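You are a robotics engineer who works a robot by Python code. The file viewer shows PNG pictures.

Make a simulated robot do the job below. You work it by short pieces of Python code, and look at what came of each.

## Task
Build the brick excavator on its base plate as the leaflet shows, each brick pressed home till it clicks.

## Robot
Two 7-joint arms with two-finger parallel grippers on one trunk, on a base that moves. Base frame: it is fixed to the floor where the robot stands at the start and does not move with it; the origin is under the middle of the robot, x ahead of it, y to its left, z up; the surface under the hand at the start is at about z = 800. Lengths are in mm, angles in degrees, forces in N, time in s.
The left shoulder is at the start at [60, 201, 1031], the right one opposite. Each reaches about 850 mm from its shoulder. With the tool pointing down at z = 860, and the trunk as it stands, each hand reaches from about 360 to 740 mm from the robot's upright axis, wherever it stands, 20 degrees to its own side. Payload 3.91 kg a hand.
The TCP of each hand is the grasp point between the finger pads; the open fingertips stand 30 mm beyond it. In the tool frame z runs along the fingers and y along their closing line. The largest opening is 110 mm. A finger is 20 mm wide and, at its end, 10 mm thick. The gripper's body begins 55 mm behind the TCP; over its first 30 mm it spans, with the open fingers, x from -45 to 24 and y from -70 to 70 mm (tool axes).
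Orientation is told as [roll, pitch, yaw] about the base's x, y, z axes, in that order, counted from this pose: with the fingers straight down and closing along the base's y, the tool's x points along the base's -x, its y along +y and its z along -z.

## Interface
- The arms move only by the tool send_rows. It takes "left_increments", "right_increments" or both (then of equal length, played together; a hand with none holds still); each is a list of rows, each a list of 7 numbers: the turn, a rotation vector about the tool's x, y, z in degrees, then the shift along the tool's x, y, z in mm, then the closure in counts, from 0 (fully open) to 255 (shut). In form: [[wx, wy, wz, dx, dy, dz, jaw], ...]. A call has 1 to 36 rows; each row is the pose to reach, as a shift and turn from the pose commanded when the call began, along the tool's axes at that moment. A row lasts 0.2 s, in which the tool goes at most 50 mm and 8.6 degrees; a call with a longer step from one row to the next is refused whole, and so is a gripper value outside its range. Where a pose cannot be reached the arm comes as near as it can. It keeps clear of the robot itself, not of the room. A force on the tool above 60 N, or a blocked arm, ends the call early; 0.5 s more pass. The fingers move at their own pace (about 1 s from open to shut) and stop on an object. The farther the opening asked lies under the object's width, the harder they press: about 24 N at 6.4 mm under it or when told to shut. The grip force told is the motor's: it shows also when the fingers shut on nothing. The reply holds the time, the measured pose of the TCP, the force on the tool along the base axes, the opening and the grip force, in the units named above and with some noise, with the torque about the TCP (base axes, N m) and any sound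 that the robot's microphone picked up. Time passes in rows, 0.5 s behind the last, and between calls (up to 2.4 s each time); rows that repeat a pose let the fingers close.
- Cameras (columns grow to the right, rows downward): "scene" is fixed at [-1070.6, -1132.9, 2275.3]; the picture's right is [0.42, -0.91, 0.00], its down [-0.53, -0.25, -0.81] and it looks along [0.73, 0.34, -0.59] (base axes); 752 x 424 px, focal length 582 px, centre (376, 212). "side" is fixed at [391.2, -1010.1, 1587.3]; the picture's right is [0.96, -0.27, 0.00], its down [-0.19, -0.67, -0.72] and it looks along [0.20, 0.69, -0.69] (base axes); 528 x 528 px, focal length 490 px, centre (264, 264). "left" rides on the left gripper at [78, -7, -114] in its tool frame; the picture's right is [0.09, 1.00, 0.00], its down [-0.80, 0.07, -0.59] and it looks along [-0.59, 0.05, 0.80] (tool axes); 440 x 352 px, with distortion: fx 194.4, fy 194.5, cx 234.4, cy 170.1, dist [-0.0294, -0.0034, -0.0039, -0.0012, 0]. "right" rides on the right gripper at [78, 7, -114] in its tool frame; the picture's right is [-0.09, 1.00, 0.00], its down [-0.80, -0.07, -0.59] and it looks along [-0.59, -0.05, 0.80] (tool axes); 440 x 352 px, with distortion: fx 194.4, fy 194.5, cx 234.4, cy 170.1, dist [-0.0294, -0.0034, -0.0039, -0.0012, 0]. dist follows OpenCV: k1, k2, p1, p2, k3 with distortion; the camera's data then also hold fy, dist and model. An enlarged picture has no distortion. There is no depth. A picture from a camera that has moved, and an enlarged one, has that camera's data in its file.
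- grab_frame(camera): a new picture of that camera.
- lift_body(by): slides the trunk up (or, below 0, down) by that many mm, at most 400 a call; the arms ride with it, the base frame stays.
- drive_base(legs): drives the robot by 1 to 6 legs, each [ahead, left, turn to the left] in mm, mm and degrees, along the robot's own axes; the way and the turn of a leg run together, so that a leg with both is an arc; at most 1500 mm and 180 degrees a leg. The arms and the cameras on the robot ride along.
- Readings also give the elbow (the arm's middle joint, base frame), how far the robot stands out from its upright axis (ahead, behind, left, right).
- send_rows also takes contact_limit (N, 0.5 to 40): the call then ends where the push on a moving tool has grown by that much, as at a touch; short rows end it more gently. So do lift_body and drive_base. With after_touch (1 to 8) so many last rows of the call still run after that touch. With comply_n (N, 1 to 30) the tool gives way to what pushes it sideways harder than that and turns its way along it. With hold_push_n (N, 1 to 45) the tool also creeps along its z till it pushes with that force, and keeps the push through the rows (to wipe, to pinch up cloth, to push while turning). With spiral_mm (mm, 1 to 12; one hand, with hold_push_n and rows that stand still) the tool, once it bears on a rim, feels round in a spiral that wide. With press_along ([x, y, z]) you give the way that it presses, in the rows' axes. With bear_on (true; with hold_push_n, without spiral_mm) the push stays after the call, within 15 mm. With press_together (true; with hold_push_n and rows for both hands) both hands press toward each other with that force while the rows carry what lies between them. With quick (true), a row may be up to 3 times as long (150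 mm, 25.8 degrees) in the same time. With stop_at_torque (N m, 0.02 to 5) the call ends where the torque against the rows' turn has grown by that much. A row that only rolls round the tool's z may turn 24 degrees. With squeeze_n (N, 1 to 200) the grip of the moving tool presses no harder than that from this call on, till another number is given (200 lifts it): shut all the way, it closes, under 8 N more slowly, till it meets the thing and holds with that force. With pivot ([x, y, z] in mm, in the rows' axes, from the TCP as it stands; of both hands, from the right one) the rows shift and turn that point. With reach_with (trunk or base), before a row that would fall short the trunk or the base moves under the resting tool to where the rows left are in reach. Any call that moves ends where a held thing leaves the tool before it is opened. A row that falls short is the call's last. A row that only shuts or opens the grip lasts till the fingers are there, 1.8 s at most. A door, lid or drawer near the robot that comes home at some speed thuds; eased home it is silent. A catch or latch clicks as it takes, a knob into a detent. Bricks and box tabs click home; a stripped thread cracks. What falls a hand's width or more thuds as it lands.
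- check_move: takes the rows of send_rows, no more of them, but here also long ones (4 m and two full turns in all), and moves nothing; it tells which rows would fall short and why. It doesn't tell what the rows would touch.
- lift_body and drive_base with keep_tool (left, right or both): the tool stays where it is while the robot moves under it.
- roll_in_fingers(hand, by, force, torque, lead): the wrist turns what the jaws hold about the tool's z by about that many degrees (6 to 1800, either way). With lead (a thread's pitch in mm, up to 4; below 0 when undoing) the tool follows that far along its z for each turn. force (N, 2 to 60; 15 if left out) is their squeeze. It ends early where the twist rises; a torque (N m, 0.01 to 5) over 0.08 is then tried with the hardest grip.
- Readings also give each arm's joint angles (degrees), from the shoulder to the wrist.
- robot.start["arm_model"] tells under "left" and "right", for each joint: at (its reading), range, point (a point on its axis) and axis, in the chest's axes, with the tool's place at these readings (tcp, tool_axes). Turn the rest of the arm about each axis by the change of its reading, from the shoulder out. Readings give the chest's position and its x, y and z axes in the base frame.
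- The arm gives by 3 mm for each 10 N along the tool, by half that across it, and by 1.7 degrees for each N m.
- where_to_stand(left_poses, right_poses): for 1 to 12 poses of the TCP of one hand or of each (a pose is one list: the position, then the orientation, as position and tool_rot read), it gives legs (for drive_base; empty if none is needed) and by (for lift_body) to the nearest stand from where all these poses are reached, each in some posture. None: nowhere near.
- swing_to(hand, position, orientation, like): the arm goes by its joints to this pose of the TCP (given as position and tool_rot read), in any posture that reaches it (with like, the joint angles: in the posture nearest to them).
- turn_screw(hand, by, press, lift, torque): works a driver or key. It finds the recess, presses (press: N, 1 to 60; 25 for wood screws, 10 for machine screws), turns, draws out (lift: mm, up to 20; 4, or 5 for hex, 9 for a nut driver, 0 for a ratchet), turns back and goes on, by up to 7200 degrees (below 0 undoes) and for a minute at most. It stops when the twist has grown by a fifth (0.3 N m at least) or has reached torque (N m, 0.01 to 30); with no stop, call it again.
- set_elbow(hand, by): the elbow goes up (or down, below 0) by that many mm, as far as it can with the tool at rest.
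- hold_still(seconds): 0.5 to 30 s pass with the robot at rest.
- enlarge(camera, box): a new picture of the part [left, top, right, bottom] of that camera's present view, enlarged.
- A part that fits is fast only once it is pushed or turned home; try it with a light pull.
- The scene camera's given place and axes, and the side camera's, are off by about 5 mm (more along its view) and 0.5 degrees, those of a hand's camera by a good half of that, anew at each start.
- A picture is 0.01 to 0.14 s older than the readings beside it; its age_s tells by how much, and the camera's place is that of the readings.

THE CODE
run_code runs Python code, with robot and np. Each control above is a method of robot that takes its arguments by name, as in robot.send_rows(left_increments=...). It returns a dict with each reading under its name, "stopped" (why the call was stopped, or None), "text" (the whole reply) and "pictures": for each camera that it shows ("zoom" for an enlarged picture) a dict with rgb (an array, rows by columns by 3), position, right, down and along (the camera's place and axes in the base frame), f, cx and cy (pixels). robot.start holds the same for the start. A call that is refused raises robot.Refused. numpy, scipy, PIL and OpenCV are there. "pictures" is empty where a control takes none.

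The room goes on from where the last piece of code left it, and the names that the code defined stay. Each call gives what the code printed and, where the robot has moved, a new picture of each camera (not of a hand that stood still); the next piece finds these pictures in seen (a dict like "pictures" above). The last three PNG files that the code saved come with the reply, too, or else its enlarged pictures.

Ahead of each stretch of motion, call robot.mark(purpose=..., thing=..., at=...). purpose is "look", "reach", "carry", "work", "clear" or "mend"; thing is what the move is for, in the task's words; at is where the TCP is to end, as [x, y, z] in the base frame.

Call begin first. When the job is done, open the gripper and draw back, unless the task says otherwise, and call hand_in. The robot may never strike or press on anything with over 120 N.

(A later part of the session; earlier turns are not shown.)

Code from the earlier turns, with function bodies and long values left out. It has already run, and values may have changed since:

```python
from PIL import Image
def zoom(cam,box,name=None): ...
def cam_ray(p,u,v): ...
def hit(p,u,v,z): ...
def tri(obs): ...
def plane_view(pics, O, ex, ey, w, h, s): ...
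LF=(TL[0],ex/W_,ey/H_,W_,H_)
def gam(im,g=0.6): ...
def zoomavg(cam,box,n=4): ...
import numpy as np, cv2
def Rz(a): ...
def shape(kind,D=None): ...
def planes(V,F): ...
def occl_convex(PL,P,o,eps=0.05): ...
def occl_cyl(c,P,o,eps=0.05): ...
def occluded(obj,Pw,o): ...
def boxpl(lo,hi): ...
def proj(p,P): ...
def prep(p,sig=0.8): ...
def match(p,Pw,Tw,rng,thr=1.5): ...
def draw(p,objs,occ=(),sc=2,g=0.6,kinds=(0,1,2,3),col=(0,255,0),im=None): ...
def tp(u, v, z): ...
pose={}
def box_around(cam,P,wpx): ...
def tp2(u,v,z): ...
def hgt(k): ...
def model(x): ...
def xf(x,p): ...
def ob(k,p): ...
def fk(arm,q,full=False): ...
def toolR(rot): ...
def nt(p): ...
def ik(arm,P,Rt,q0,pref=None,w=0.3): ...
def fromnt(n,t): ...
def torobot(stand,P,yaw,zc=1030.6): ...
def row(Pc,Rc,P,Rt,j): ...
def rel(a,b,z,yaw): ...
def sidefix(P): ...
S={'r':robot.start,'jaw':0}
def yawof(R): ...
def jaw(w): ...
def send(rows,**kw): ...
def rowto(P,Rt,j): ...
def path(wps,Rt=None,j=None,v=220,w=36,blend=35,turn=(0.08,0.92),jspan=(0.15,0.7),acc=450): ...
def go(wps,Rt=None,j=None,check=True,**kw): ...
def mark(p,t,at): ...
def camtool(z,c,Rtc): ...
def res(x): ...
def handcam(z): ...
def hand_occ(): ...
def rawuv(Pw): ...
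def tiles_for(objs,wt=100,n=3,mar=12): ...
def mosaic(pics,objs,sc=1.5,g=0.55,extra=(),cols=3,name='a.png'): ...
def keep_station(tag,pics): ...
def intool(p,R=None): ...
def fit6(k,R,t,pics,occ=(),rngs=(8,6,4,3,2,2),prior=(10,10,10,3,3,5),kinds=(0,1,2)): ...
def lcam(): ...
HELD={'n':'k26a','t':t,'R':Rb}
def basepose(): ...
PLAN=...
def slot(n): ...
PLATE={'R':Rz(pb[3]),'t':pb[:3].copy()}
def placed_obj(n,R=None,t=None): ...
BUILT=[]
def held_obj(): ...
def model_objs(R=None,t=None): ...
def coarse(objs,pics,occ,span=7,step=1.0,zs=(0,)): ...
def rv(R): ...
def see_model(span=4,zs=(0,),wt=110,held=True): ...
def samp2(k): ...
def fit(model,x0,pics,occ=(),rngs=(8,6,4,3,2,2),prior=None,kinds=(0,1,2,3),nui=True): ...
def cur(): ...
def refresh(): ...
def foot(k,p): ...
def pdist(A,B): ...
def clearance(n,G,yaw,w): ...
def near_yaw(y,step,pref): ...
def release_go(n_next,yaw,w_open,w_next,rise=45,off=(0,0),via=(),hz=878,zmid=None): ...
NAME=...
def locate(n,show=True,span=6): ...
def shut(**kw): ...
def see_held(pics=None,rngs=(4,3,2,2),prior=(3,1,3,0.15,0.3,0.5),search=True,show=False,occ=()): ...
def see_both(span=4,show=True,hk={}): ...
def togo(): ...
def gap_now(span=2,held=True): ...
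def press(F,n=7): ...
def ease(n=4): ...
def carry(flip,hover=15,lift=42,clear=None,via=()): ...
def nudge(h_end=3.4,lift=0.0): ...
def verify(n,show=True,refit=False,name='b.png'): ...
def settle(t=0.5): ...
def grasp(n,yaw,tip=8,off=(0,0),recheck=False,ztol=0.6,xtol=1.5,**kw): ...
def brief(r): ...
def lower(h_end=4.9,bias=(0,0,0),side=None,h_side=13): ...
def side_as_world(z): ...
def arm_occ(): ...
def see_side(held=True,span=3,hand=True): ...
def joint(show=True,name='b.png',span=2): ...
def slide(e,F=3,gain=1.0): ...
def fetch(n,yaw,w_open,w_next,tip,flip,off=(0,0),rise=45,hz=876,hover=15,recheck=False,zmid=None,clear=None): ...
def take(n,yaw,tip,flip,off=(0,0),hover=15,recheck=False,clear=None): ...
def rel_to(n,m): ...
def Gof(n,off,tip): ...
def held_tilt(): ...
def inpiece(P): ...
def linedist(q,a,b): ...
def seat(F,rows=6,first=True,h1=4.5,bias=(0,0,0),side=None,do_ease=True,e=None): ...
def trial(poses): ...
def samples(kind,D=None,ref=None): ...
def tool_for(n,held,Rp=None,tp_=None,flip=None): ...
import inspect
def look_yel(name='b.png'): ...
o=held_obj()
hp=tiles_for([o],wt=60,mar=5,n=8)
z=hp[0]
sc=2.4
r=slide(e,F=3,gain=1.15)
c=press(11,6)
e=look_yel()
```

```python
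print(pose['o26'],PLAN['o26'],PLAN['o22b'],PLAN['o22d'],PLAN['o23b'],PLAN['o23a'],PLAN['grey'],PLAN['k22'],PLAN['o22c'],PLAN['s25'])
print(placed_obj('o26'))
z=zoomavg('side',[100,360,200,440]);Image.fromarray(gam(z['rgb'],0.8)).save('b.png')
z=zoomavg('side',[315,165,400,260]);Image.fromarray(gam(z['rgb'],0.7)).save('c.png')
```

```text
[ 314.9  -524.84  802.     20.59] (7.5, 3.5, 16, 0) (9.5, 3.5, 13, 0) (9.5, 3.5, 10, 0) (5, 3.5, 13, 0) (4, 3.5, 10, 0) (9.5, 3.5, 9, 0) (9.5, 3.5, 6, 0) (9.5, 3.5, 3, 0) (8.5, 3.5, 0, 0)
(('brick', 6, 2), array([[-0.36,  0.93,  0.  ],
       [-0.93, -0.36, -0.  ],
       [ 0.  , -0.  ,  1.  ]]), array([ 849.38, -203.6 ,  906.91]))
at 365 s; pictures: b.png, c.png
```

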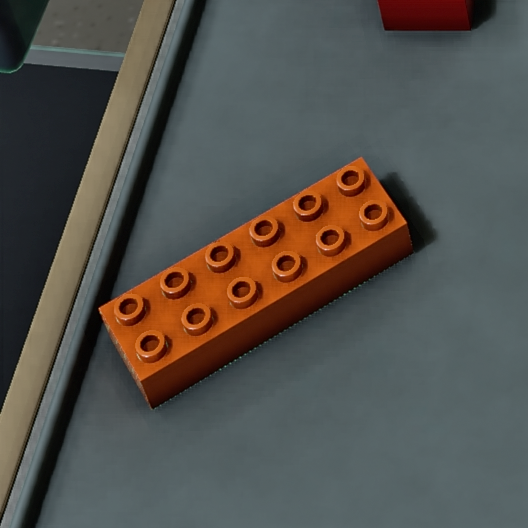

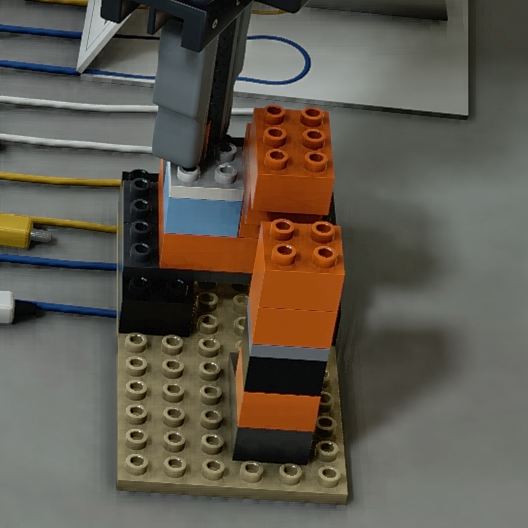

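```python
P,Rc=cur();G=Gof('o26',(0,0),8.5);print(G)
Pt=placed_obj('o26')[2]+[0,0,38.5]
for y0,y1 in ((20.6,68.6),(-159.4,-111.4)):
    print(y0,y1)
    print(trial([(P+[0,0,58],-50.3),((P+G)/2*[1,1,0]+[0,0,940],(y0-50.3)/2),(G+[0,0,40],y0),(G,y0),(G+[0,0,42],y0),((Pt+G)/2*[1,1,0]+[0,0,950],(y0+y1)/2),(Pt+[0,0,25],y1),(Pt,y1)]))
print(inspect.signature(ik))
```

```text
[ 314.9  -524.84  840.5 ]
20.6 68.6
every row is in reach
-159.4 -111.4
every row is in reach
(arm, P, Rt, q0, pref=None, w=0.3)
at 365 s; pictures: scene, side
```

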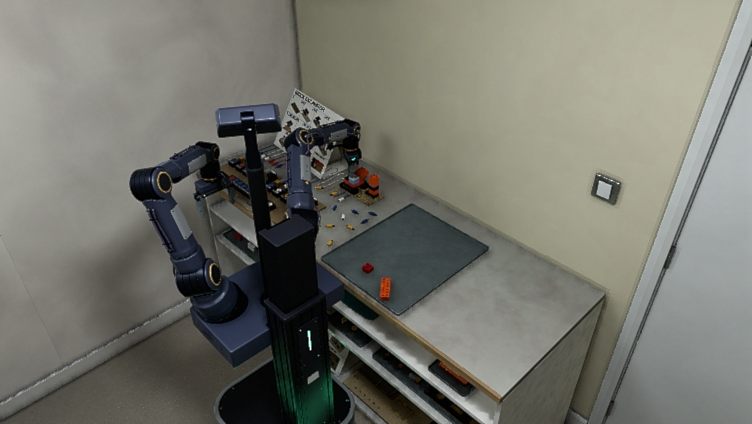

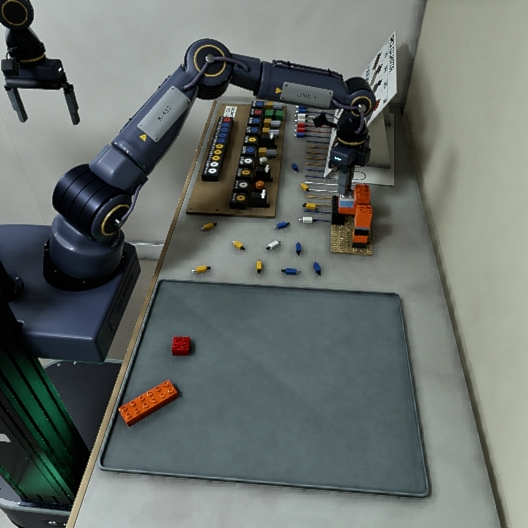

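```python
p0=pose['o26'].copy()
release_go('o26',20.6,24,46,rise=52,hz=876);settle();inf=locate('o26')
print(S['r']['right_joint angles'])
z=zoomavg('side',[315,165,400,260]);Image.fromarray(gam(z['rgb'],0.7)).save('c.png')
print(trial([(Gof('o26',(0,0),8.5),pose['o26'][3])]))
```

```text
t 365.9 P [837.0, -120.2, 913.2] rot [-0.4, -0.4, -50.3] F [0.2, -0.2, 0.8] M [-0.02, 0.0, -0.06] open 24.3 0.1 J [27, 52, -71, 57, 44, 77, 39] 
 t 370.7 P [314.5, -525.2, 875.9] rot [0.0, -0.2, 20.8] F [-0.5, -0.1, -0.5] M [0.01, 0.0, 0.02] open 46.5 0.0 J [20, -22, -128, 121, 1, 35, -105] 
o26 at [ 315.37 -522.74  802.22   20.55] moved [ 0.47  2.1   0.22 -0.04] n 727 med 0.18 inl 0.98 nui [-0.01 -0.01 -0.11 -0.15]
[20.3, -22.5, -128.3, 121.4, 0.8, 34.7, -105.4]
every row is in reach
at 371 s; pictures: scene, right, side, a.png, c.png
```

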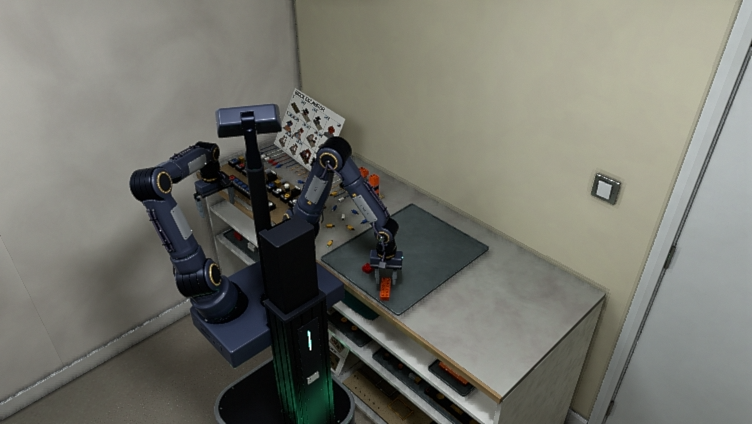

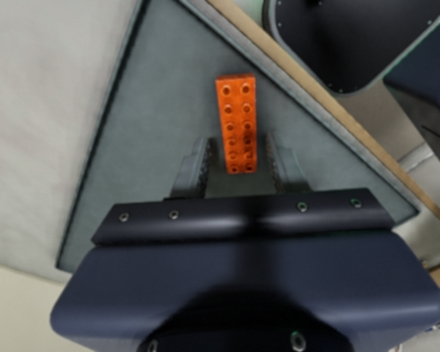

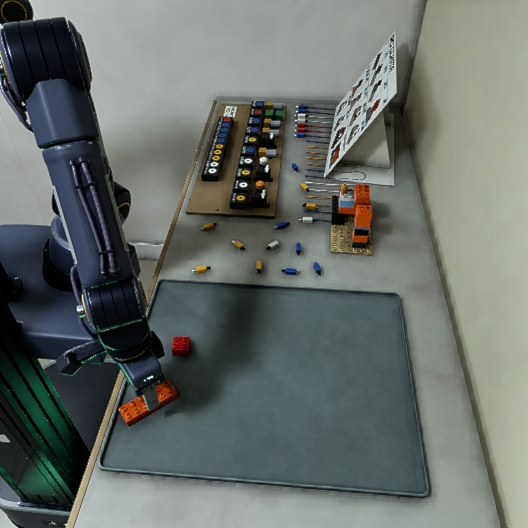

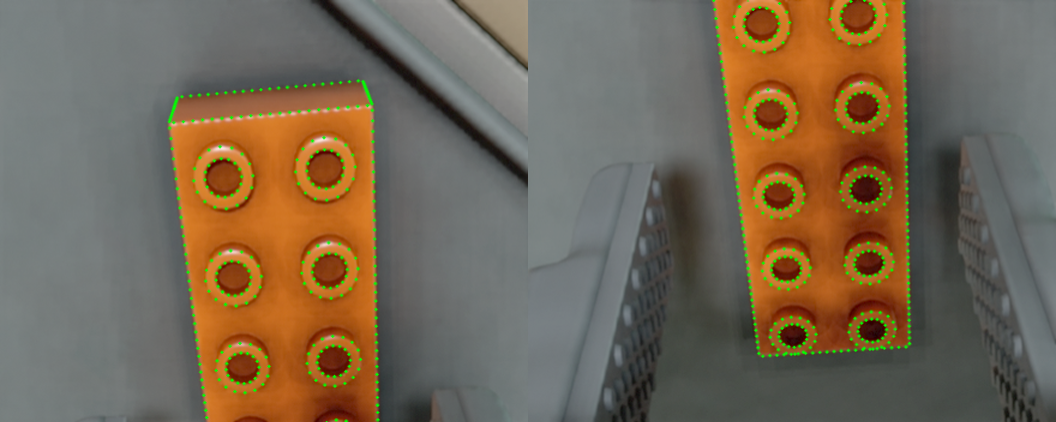

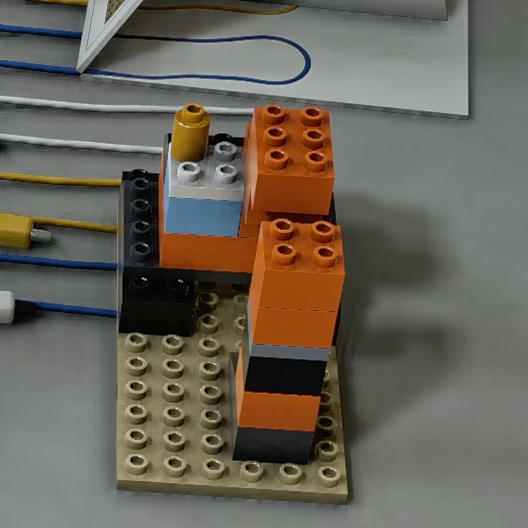

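```python
take('o26',pose['o26'][3],8.5,68.6,hover=15);print(S['r']['right_joint angles'],S['r']['right_mean force'])
```

```text
t 372.7 P [316.2, -523.8, 839.3] rot [-0.4, 0.1, 20.5] F [0.1, 1.1, -0.3] M [-0.01, 0.03, -0.04] open 46.5 0.1 J [14, -29, -131, 123, -8, 27, -96] 
 t 373.5 P [316.1, -523.3, 839.0] rot [-0.4, 0.2, 20.5] F [-0.8, -0.4, -0.2] M [0.04, -0.01, 0.0] open 30.6 23.7 J [14, -29, -131, 123, -8, 27, -96] 
 t 378.2 P [851.6, -208.0, 961.7] rot [0.1, -0.3, 68.5] F [-0.3, -0.4, -0.3] M [0.04, -0.03, 0.02] open 30.6 23.6 J [37, 46, -71, 51, 44, 84, -87] 
held [ 1.1  -0.09 37.61] shift [ 1.1  -0.09 -0.89] tilt [-0.15 -0.1  -0.22] n 660 med 0.29 inl 0.94 nui [0.01 0.   0.04 0.03]
plate [ 845.12 -167.13  798.26] shift [-1.    0.83  0.15] rpy [  -0.17   -0.2  -111.35] n 1320 med 0.23 givencam [  77.2     7.6  -113.14]
plate [ 845.14 -167.12  798.3 ] shift [0.02 0.02 0.04] rpy [  -0.16   -0.2  -111.35] n 1318 med 0.22 givencam [  77.2     7.6  -113.14]
JOINT piece minus slot [ 4.09  3.69 16.81] turn [-0.32  0.58  0.1 ] held [ 1.07 -0.05 37.52] d [-0.03  0.04 -0.09] inl 0.95 side inl 0.92
to go [-4.32  3.9  16.86] [0.32 0.58 0.09]
[37.0, 46.4, -70.8, 51.2, 43.9, 84.2, -86.6] [-0.01, -0.04, -0.32]
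at 379 s; pictures: scene, right, side, b.png
```

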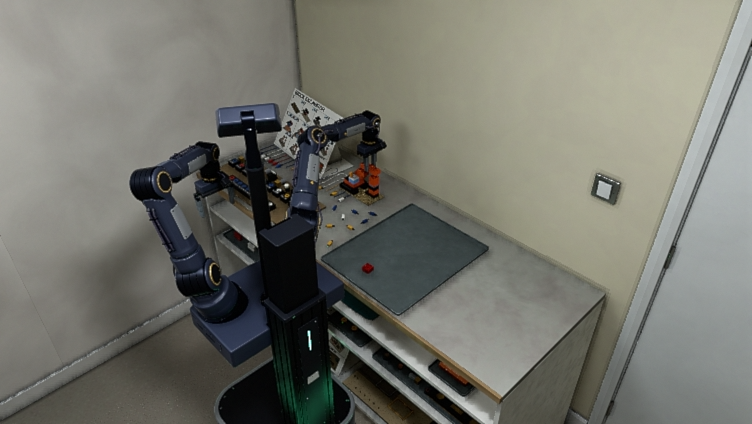

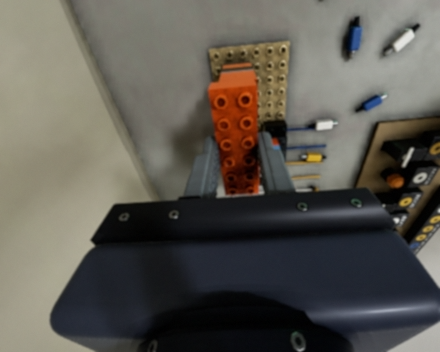

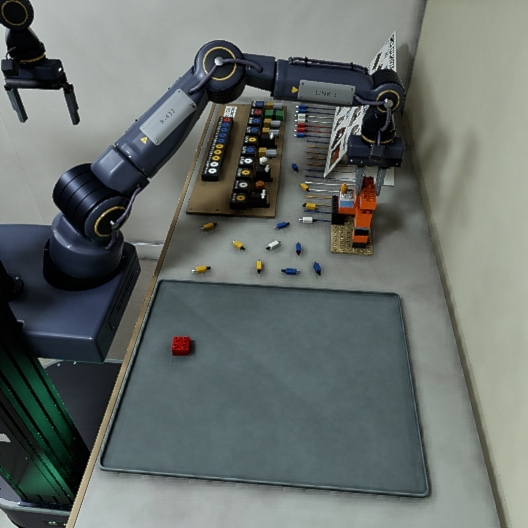

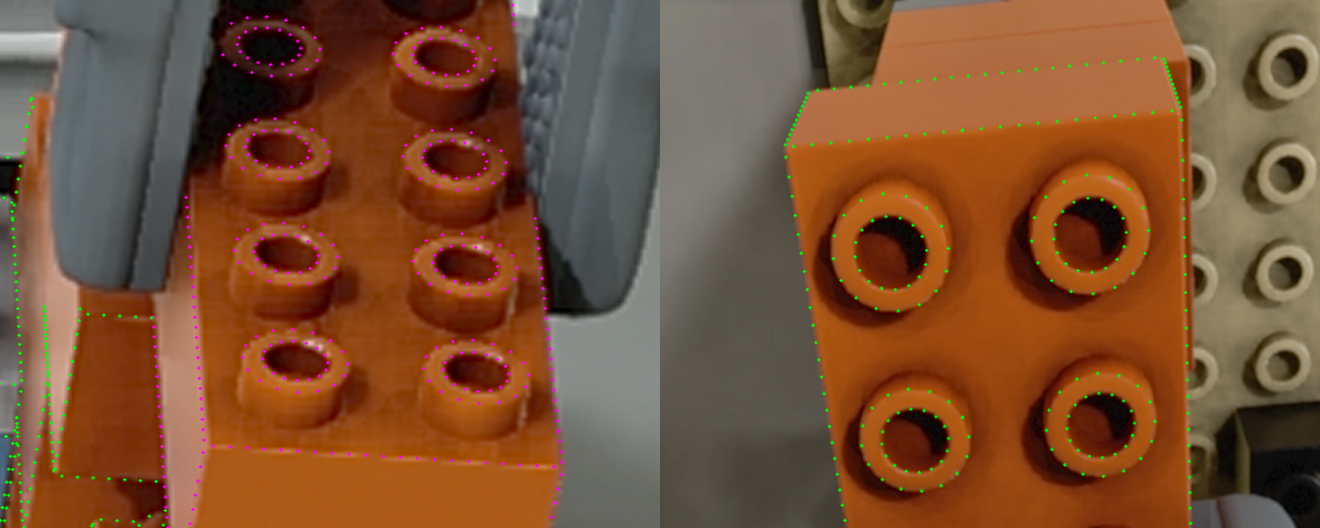

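```python
lower(4.8);settle();print(S['r']['right_mean force']);e=joint()
z=zoomavg('side',[325,160,400,250]);Image.fromarray(gam(z['rgb'],0.7)).save('c.png')
```

```text
t 379.9 P [849.4, -200.7, 951.5] rot [-0.2, 0.2, 68.5] F [-0.2, 0.4, -0.7] M [0.01, -0.01, 0.01] open 30.6 23.7 J [36, 47, -71, 53, 44, 82, -86] 
[-0.14, 0.45, 0.05]
plate [ 845.61 -167.41  799.05] shift [ 0.48 -0.29  0.75] rpy [  -0.09   -0.27 -111.33] n 1819 med 0.21 givencam [  78.09    6.93 -112.93]
JOINT piece minus slot [-0.29 -0.45  5.79] turn [-0.07  0.13  0.11] held [ 1.12 -0.04 37.46] d [ 0.05  0.01 -0.05] inl 0.94 side inl 0.93
at 380 s; pictures: scene, right, side, b.png, c.png
```

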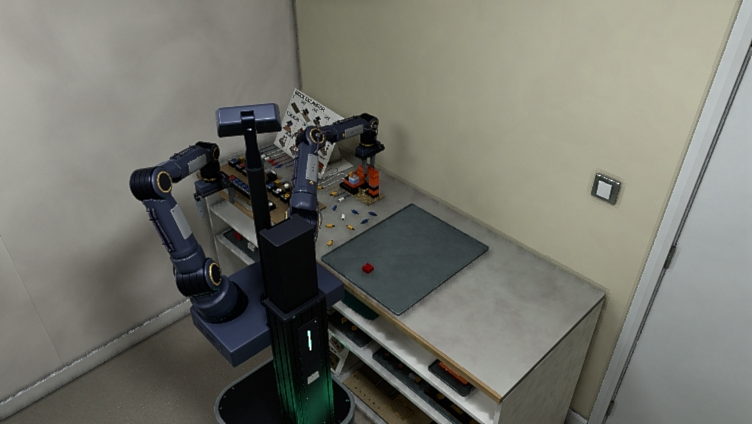

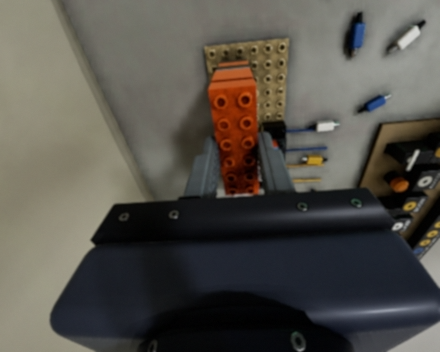

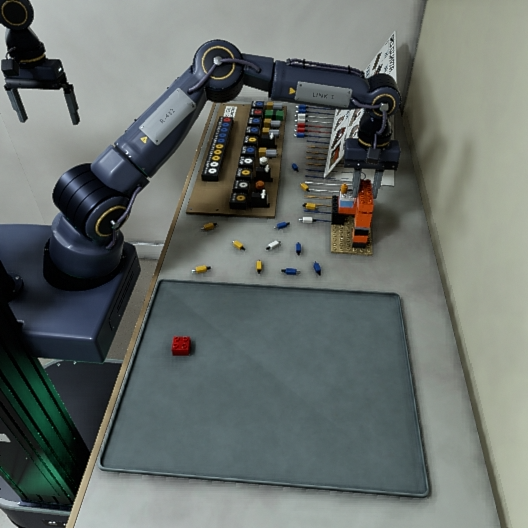

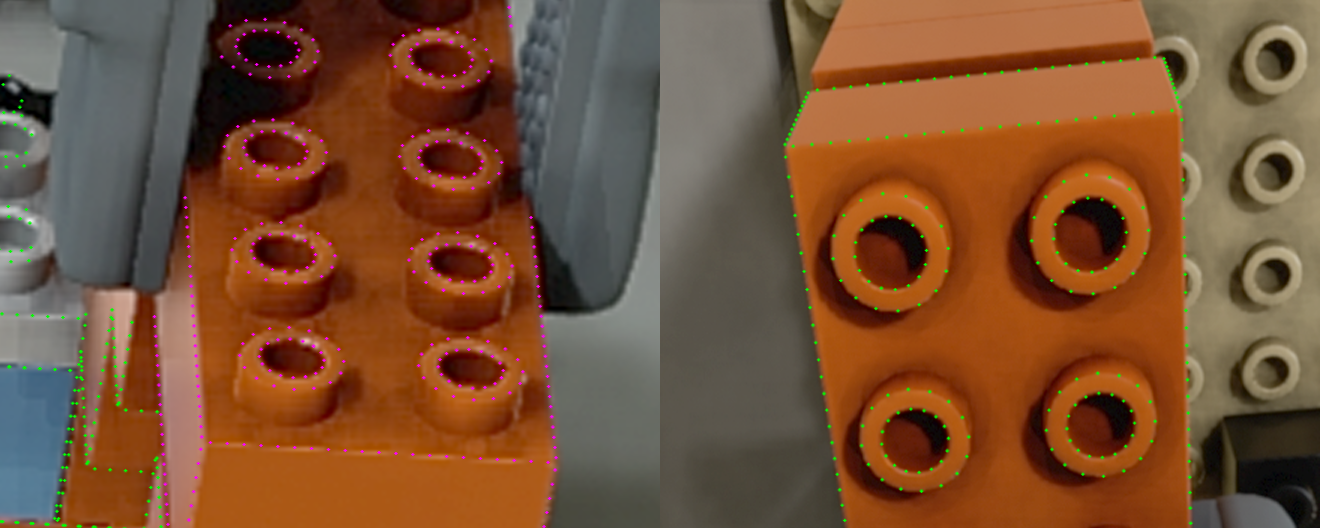

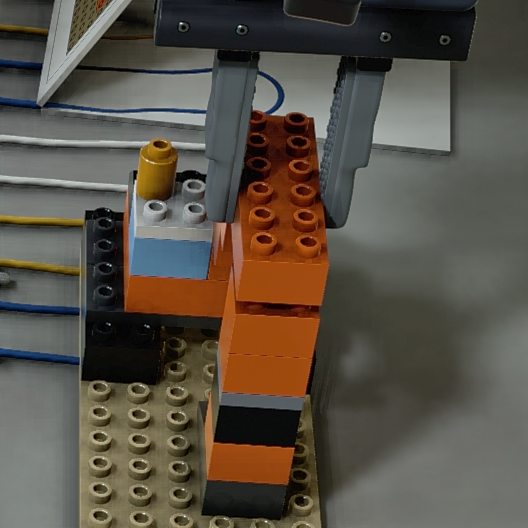

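```python
slide(e);e=joint();print(S['r'].get('right_mean force'),S['r']['right_moment'])
```

```text
t 381.4 P [849.8, -201.6, 947.9] rot [-0.2, 0.2, 68.5] F [0.3, -0.3, 3.0] M [-0.01, 0.0, 0.04] open 30.6 23.5 J [36, 47, -71, 53, 44, 82, -87] 
plate [ 845.66 -166.95  797.96] shift [ 0.05  0.46 -1.09] rpy [  -0.05   -0.2  -111.42] n 1803 med 0.2 givencam [  77.92    7.59 -113.18]
JOINT piece minus slot [ 0.12 -0.11  3.61] turn [-0.11  0.18  0.16] held [ 1.1  -0.02 37.46] d [-0.01  0.01 -0.01] inl 0.96 side inl 0.92
[-0.08, 0.03, 3.08] [-0.01, 0.0, 0.04]
at 381 s; pictures: scene, side, b.png
```

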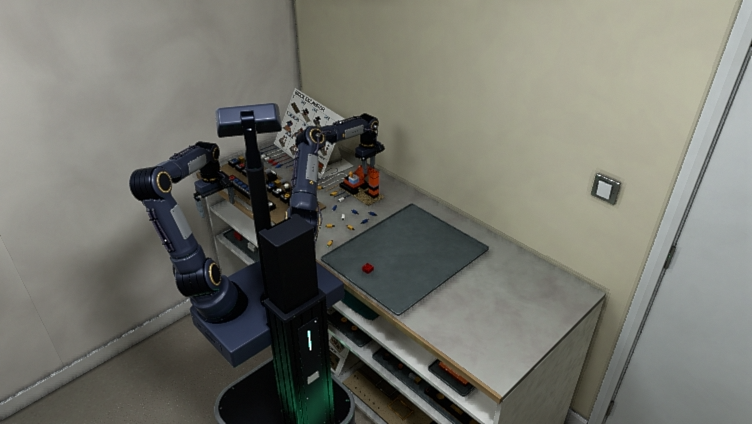

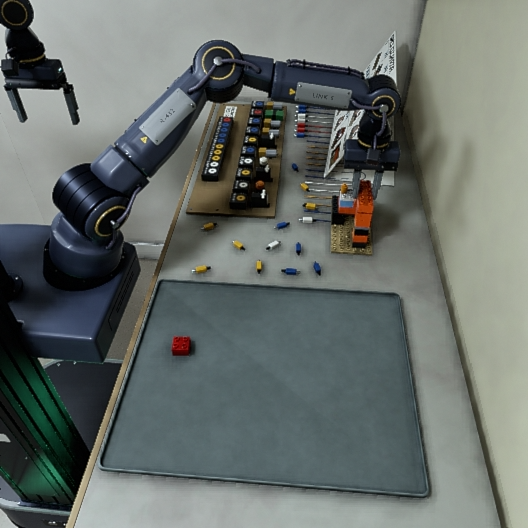

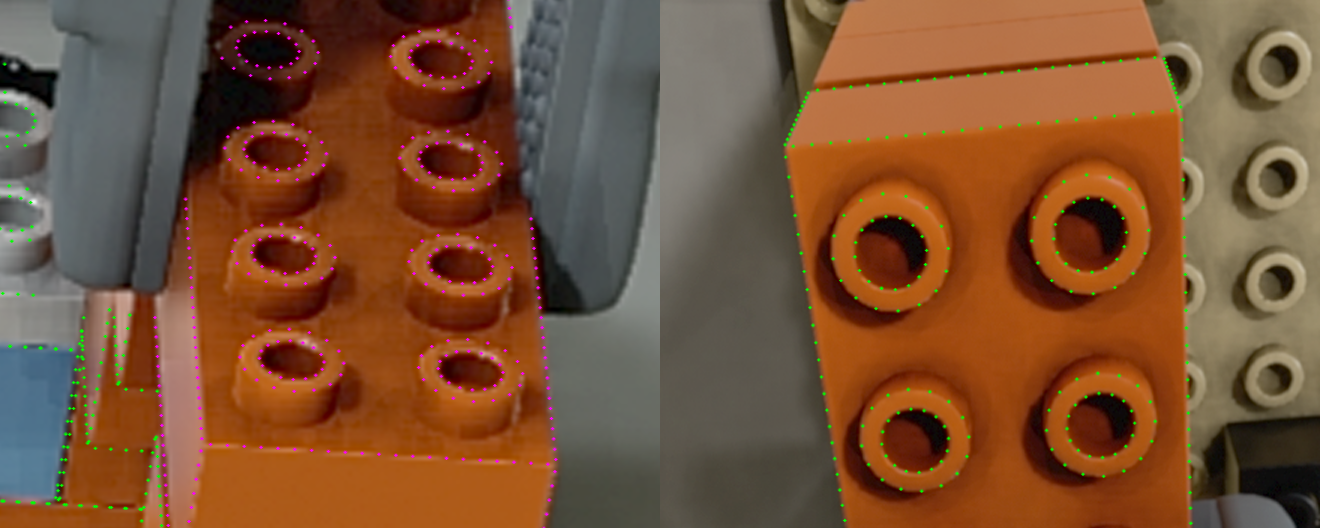

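```python
sp=see_side();o=held_obj();objs=model_objs();names=[None]+BUILT
for n in ('o22b','o22d','k22'):
    k,R,t=placed_obj(n);oth=[q for m,q in zip(names,objs) if m!=n]+[o]
    hp=tiles_for([(k,R,t)],wt=80,mar=7,n=4)
    o2,inf=fit6(k,R,t,hp+[sp],occ=oth,rngs=(3,2,2,1.5),prior=(1,1,2,0.1,0.1,0.3),kinds=(0,1,2))
    print(n,PLATE['R'].T@(o2[2]-t),inf['n'],round(inf['inl'],2))
z=zoomavg('side',[345,190,385,230],8);Image.fromarray(cv2.resize(gam(z['rgb'],0.7),None,fx=1.6,fy=1.6,interpolation=cv2.INTER_CUBIC)).save('c.png')
k,R,t=placed_obj('o22b');hp=tiles_for([(k,R,t)],wt=80,mar=7,n=6)
im=draw(hp[0],[o],occ=objs,sc=2,col=(255,0,255));im=draw(hp[0],objs,occ=[o],sc=2,im=im);Image.fromarray(im).save('b.png')
z=zoomavg('scene',[335,155,400,210],6);Image.fromarray(gam(z['rgb'],0.7)).save('a.png')
```

```text
o22b [0.12 0.02 0.14] 127 0.96
o22d [ 0.11  0.04 -0.18] 94 0.93
k22 [0.14 0.03 0.2 ] 123 0.98
at 381 s; pictures: c.png, b.png, a.png
```

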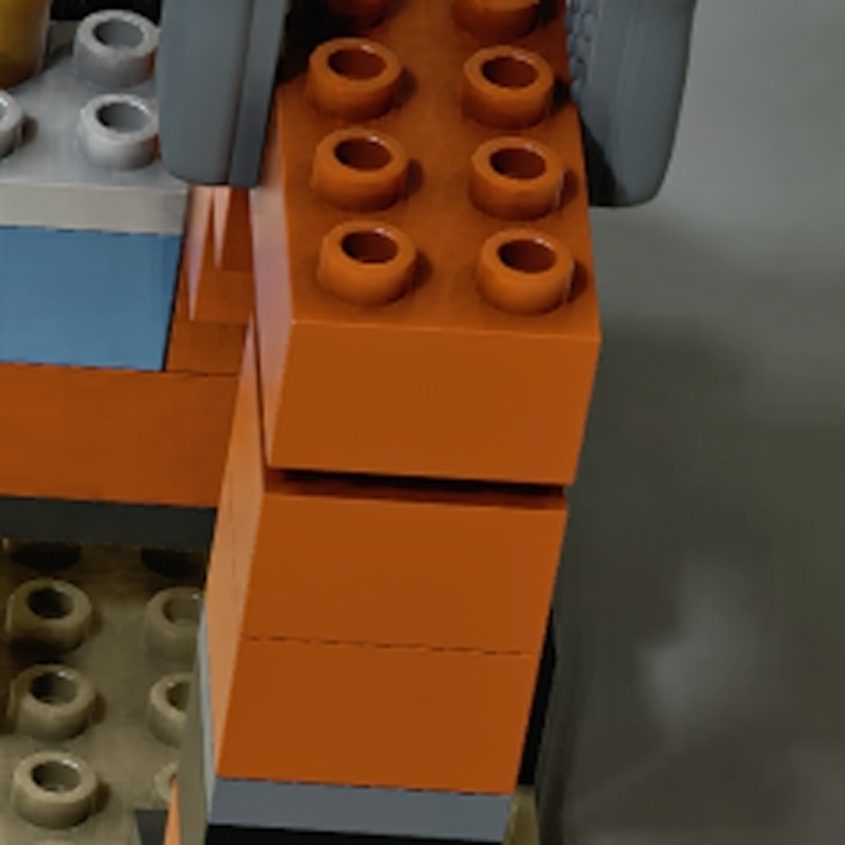

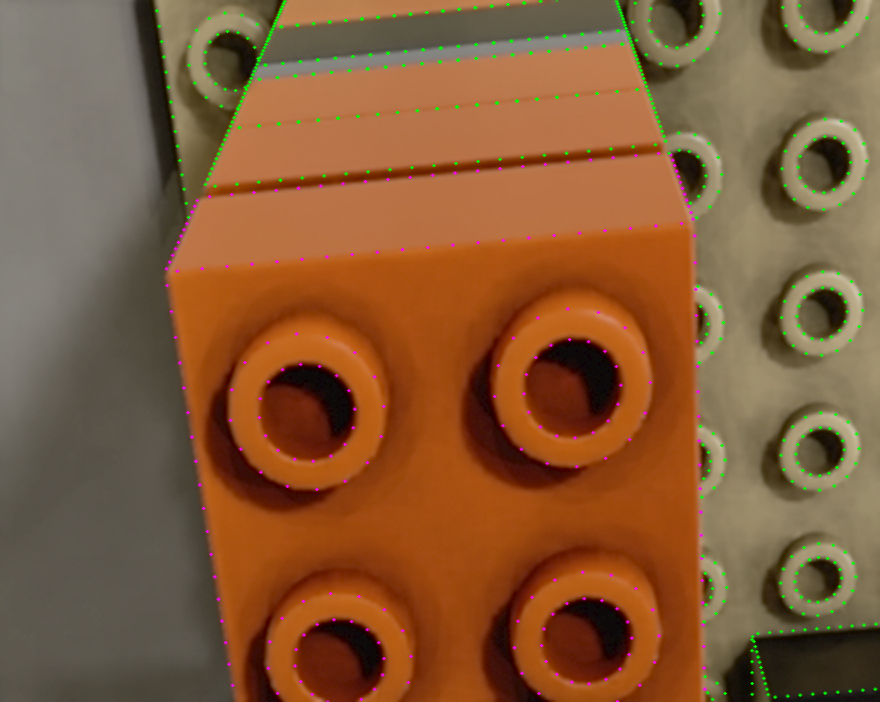

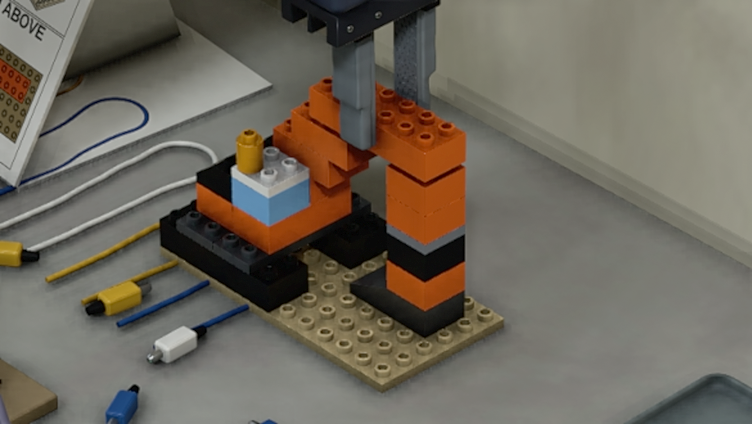

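```python
mark('work',NAME['o26'],cur()[0]-[0,0,3.4])
c=press(30,7);print('clicks',c,S['r']['right_moment'])
e=joint()
z=zoomavg('side',[325,160,400,250]);Image.fromarray(gam(z['rgb'],0.7)).save('c.png')
z=zoomavg('scene',[335,155,400,210],6);Image.fromarray(gam(z['rgb'],0.7)).save('a.png')
```

```text
t 383.0 P [849.5, -201.4, 944.2] rot [-0.6, 0.0, 68.6] F [-1.1, 1.4, 29.8] M [0.07, 0.09, -0.02] open 30.6 24.0 J [36, 48, -70, 54, 44, 81, -87] 
   > heard: click
clicks 1 [0.07, 0.09, -0.02]
plate [ 845.61 -166.95  797.98] shift [-0.05 -0.    0.03] rpy [  -0.07   -0.28 -111.4 ] n 1742 med 0.21 givencam [  77.84    7.32 -113.14]
JOINT piece minus slot [ 0.06 -0.07  0.02] turn [0.13 0.25 0.14] held [ 1.04  0.01 37.15] d [-0.07  0.04 -0.31] inl 0.94 side inl 0.92
at 383 s; pictures: scene, right, side, b.png, c.png, a.png
```

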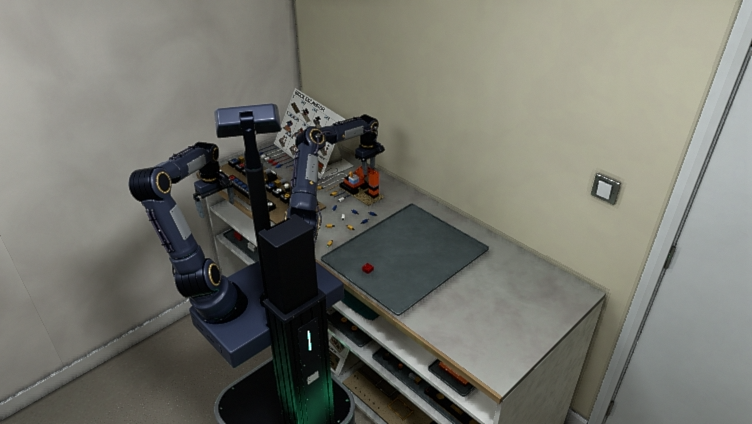

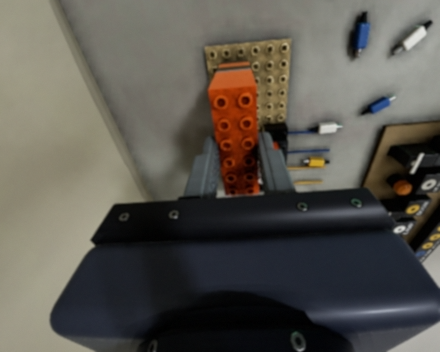

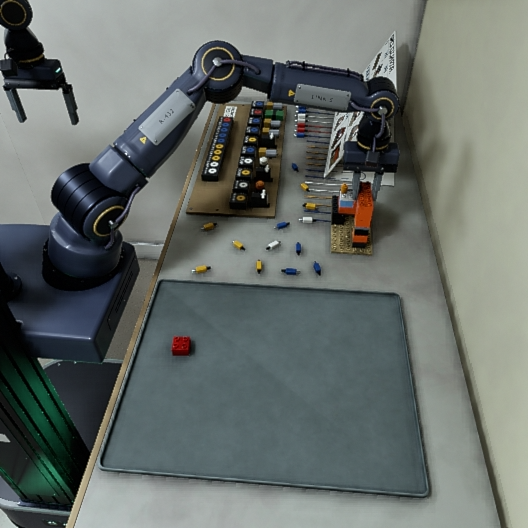

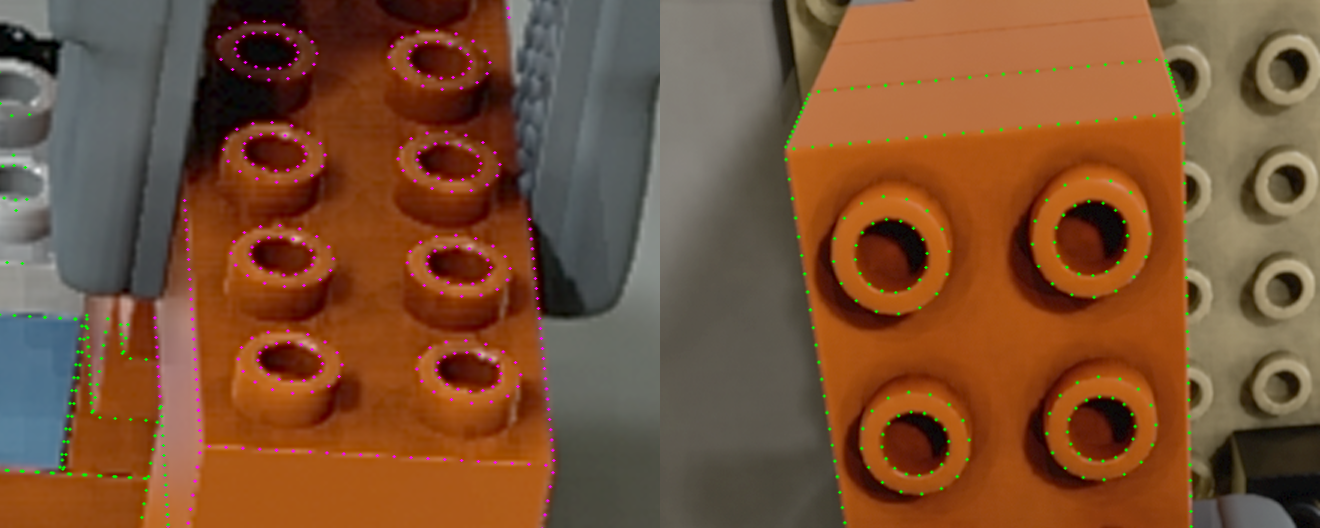

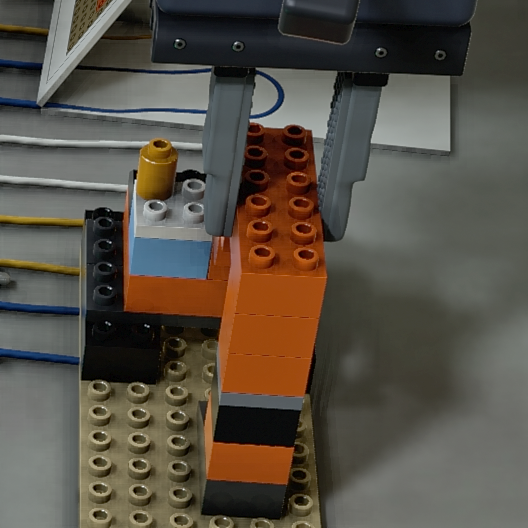

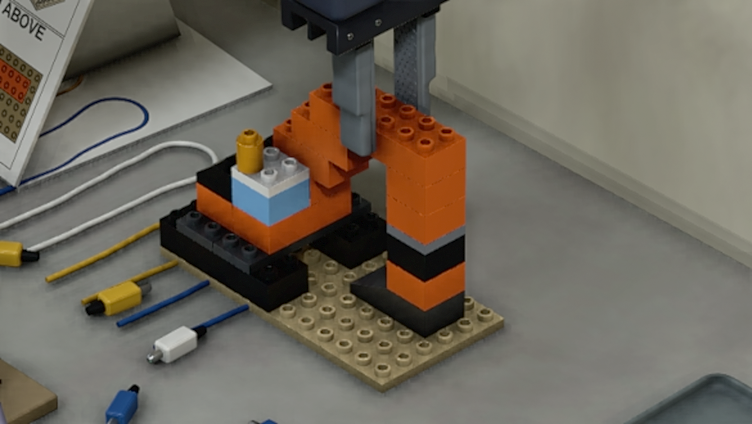

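```python
z=zoomavg('scene',[350,160,380,186],10);Image.fromarray(cv2.resize(gam(z['rgb'],0.6),None,fx=1.6,fy=1.6,interpolation=cv2.INTER_CUBIC)).save('a.png')
z=zoomavg('side',[340,178,380,218],8);Image.fromarray(cv2.resize(gam(z['rgb'],0.6),None,fx=1.6,fy=1.6,interpolation=cv2.INTER_CUBIC)).save('c.png')
```

```text
at 383 s; pictures: a.png, c.png
```

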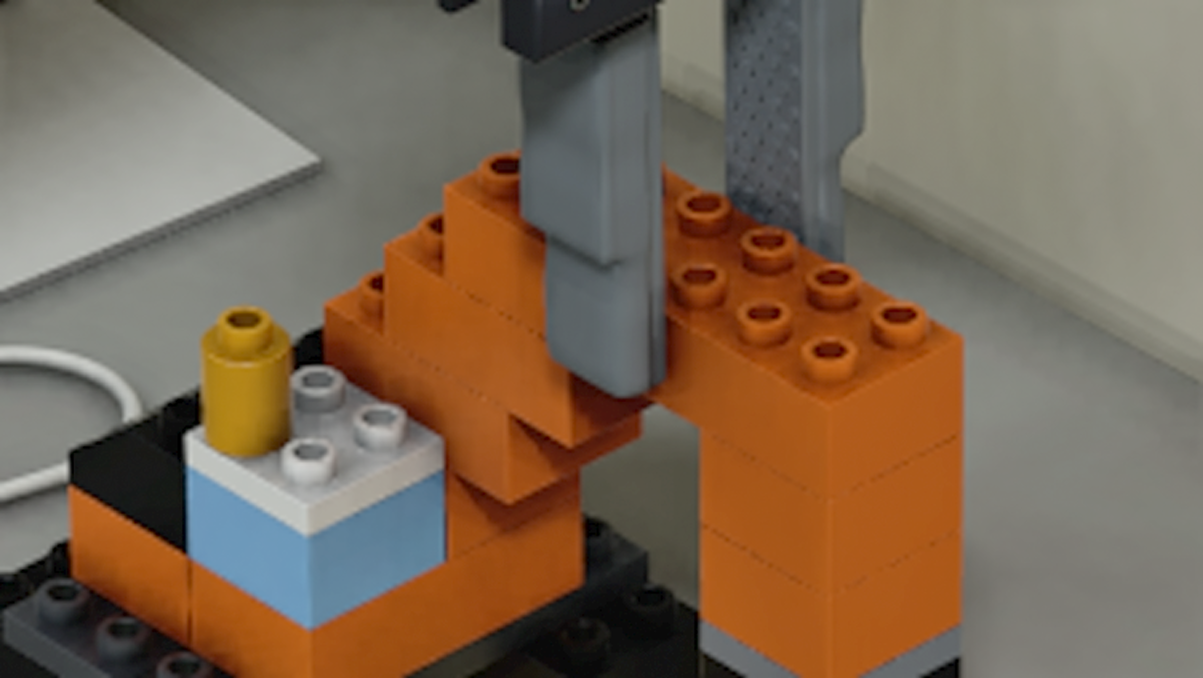

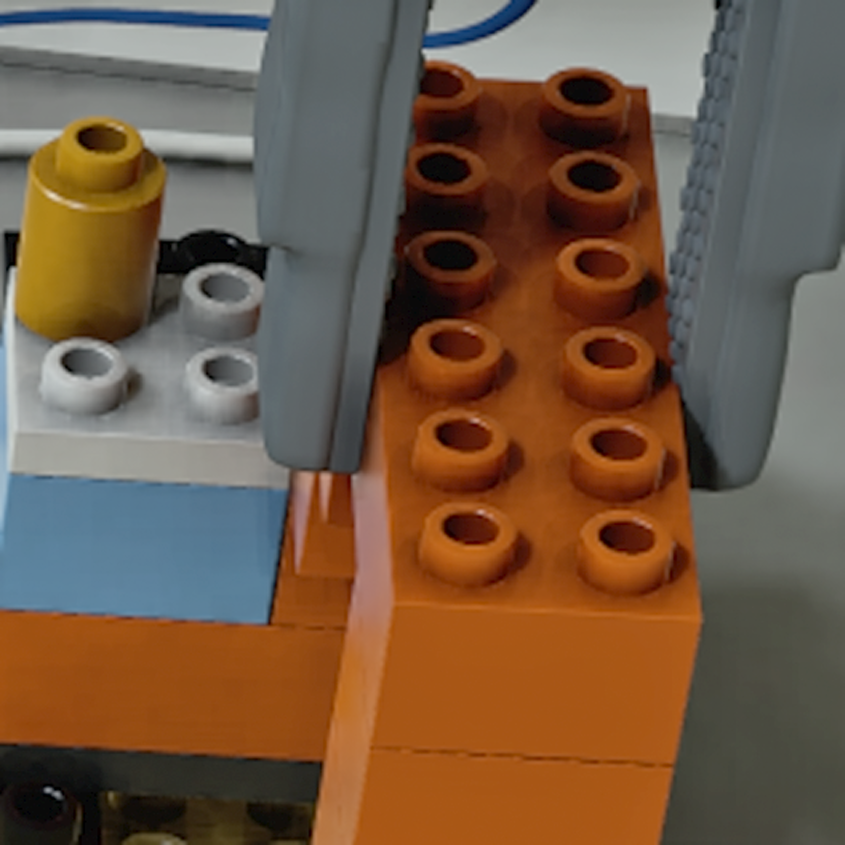

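```python
ease(4)
P,Rc=cur();BUILT.append('o26');End=np.array([700,-230,1030.])
S['jaw']=jaw(46)
rows=path([P+[0,0,62],End],toolR([0,0,68.5]),jaw(90),blend=25,jspan=(0.35,0.9),v=200)
t=robot.check_move(right_increments=[q[:6]+[int(q[6])] for q in rows])['text'];print(t)
assert 'every row is in reach' in t
mark('clear',NAME['o26'],End);send([[0,0,0,0,0,0,jaw(46)]]);HELD.clear();send(rows)
z=zoomavg('side',[315,165,400,260]);Image.fromarray(cv2.resize(gam(z['rgb'],0.7),None,fx=1.5,fy=1.5,interpolation=cv2.INTER_CUBIC)).save('c.png')
z=zoomavg('scene',[335,155,400,210],8);Image.fromarray(cv2.resize(gam(z['rgb'],0.6),None,fx=1.6,fy=1.6,interpolation=cv2.INTER_CUBIC)).save('a.png')
```

```text
t 384.0 P [850.0, -201.6, 944.4] rot [-0.3, 0.1, 68.4] F [0.7, 0.9, 0.0] M [0.14, -0.14, 0.04] open 30.6 24.2 J [36, 47, -70, 54, 43, 81, -87] 
every row is in reach
 t 384.8 P [849.7, -201.9, 944.4] rot [0.1, 0.3, 68.5] F [-0.6, -0.3, 0.2] M [0.03, 0.03, -0.01] open 46.5 0.1 J [36, 47, -70, 53, 43, 82, -86] 
 t 387.0 P [699.8, -227.1, 1029.8] rot [0.0, 0.5, 68.5] F [-0.2, -0.6, -0.3] M [0.04, 0.0, -0.03] open 90.3 0.1 J [-4, 24, -95, 88, 24, 74, -90]
at 387 s; pictures: scene, right, side, c.png, a.png
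```

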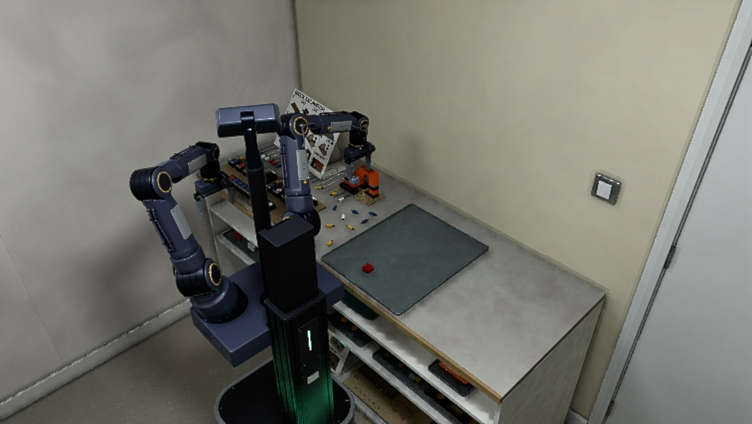

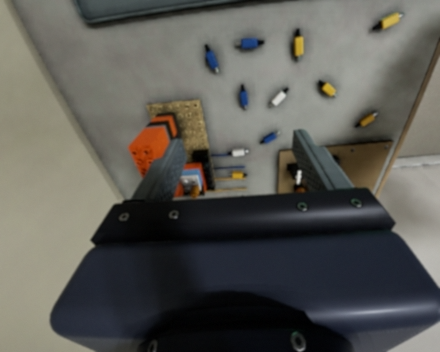

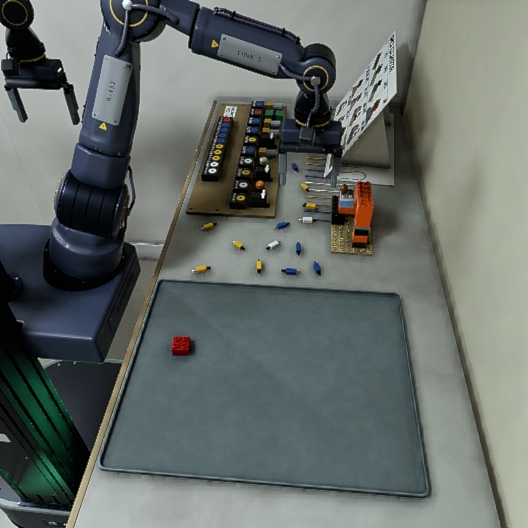

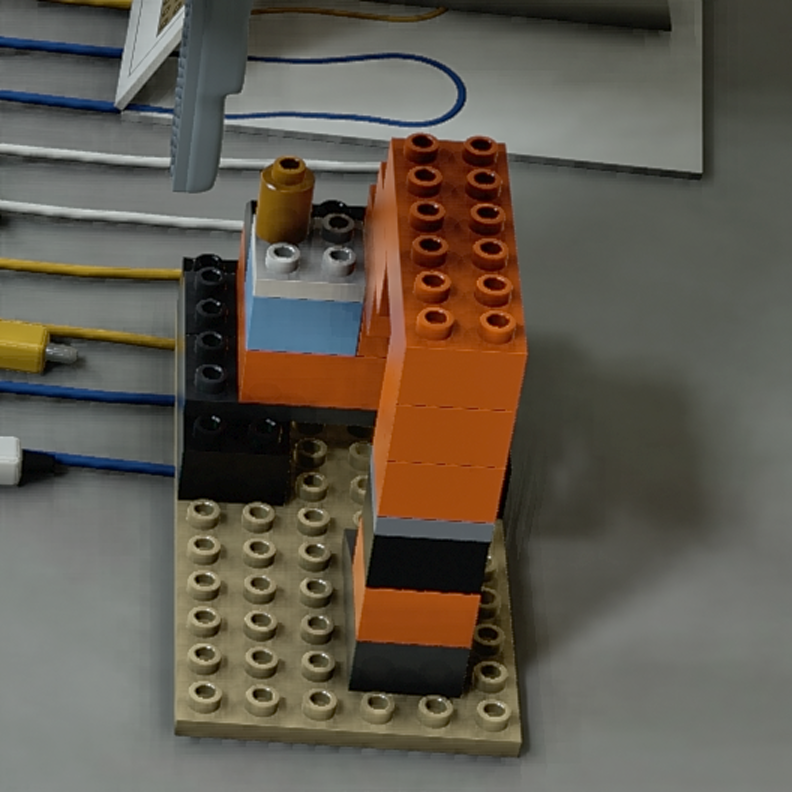

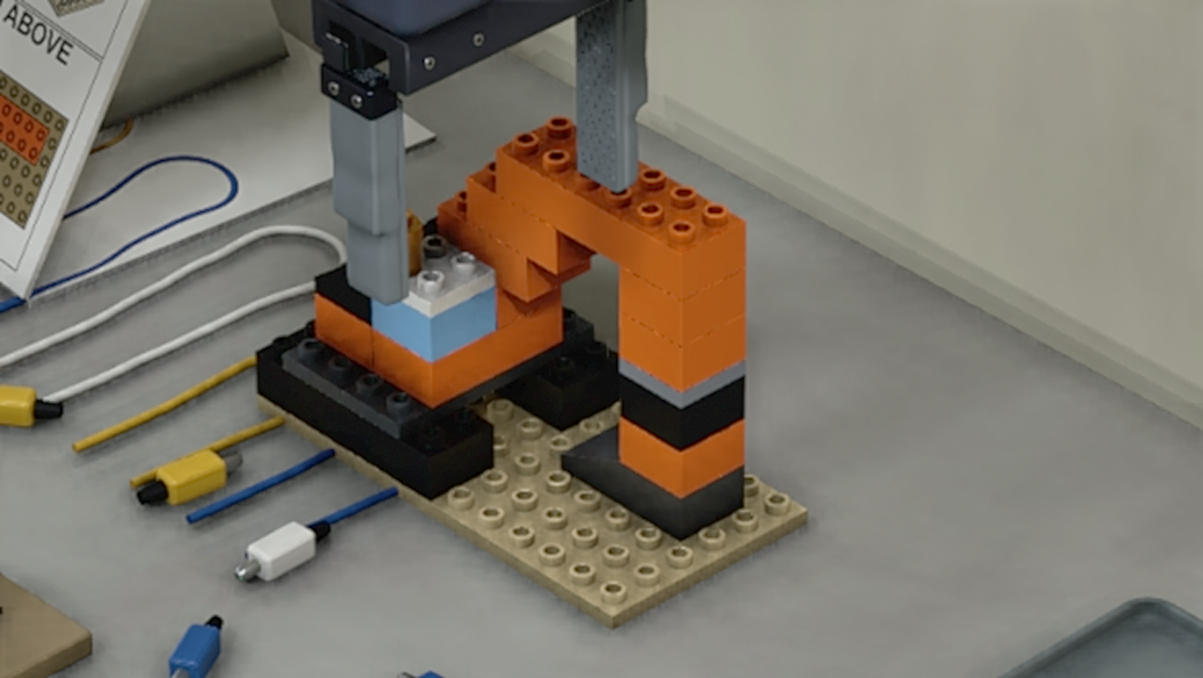

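```python
print(len(BUILT),BUILT);print(type(LF),getattr(LF,'shape',None))
if isinstance(LF,np.ndarray) and LF.ndim==3:
    im=np.clip(LF,0,255).astype(np.uint8);s=1500/max(im.shape[:2]);Image.fromarray(cv2.resize(im,None,fx=s,fy=s,interpolation=cv2.INTER_AREA)).save('a.png')
sp=see_side(held=False,hand=False);objs=model_objs();print('side inl',sp['inf']['inl'],sp['inf']['med'])
Image.fromarray(draw(sp,objs,sc=2.2)).save('b.png')
z=robot.grab_frame(camera='scene')['pictures']['scene']['rgb'];z0=robot.start['pictures']['side']['rgb'];z1=robot.grab_frame(camera='side')['pictures']['side']['rgb']
Image.fromarray(np.hstack([z0,z1])).resize((1584,792)).save('c.png')
```

```text
20 ['k26a', 'k26b', 'p26a', 'p26b', 'o24a', 'o24b', 'blue', 'o22a', 's45', 'white', 'o23a', 's25', 'o22c', 'k22', 'grey', 'o23b', 'o22d', 'o22b', 'yel', 'o26']
<class 'tuple'> None
side inl 0.9292364990689013 0.2983747570632699
at 387 s; pictures: b.png, c.png
```

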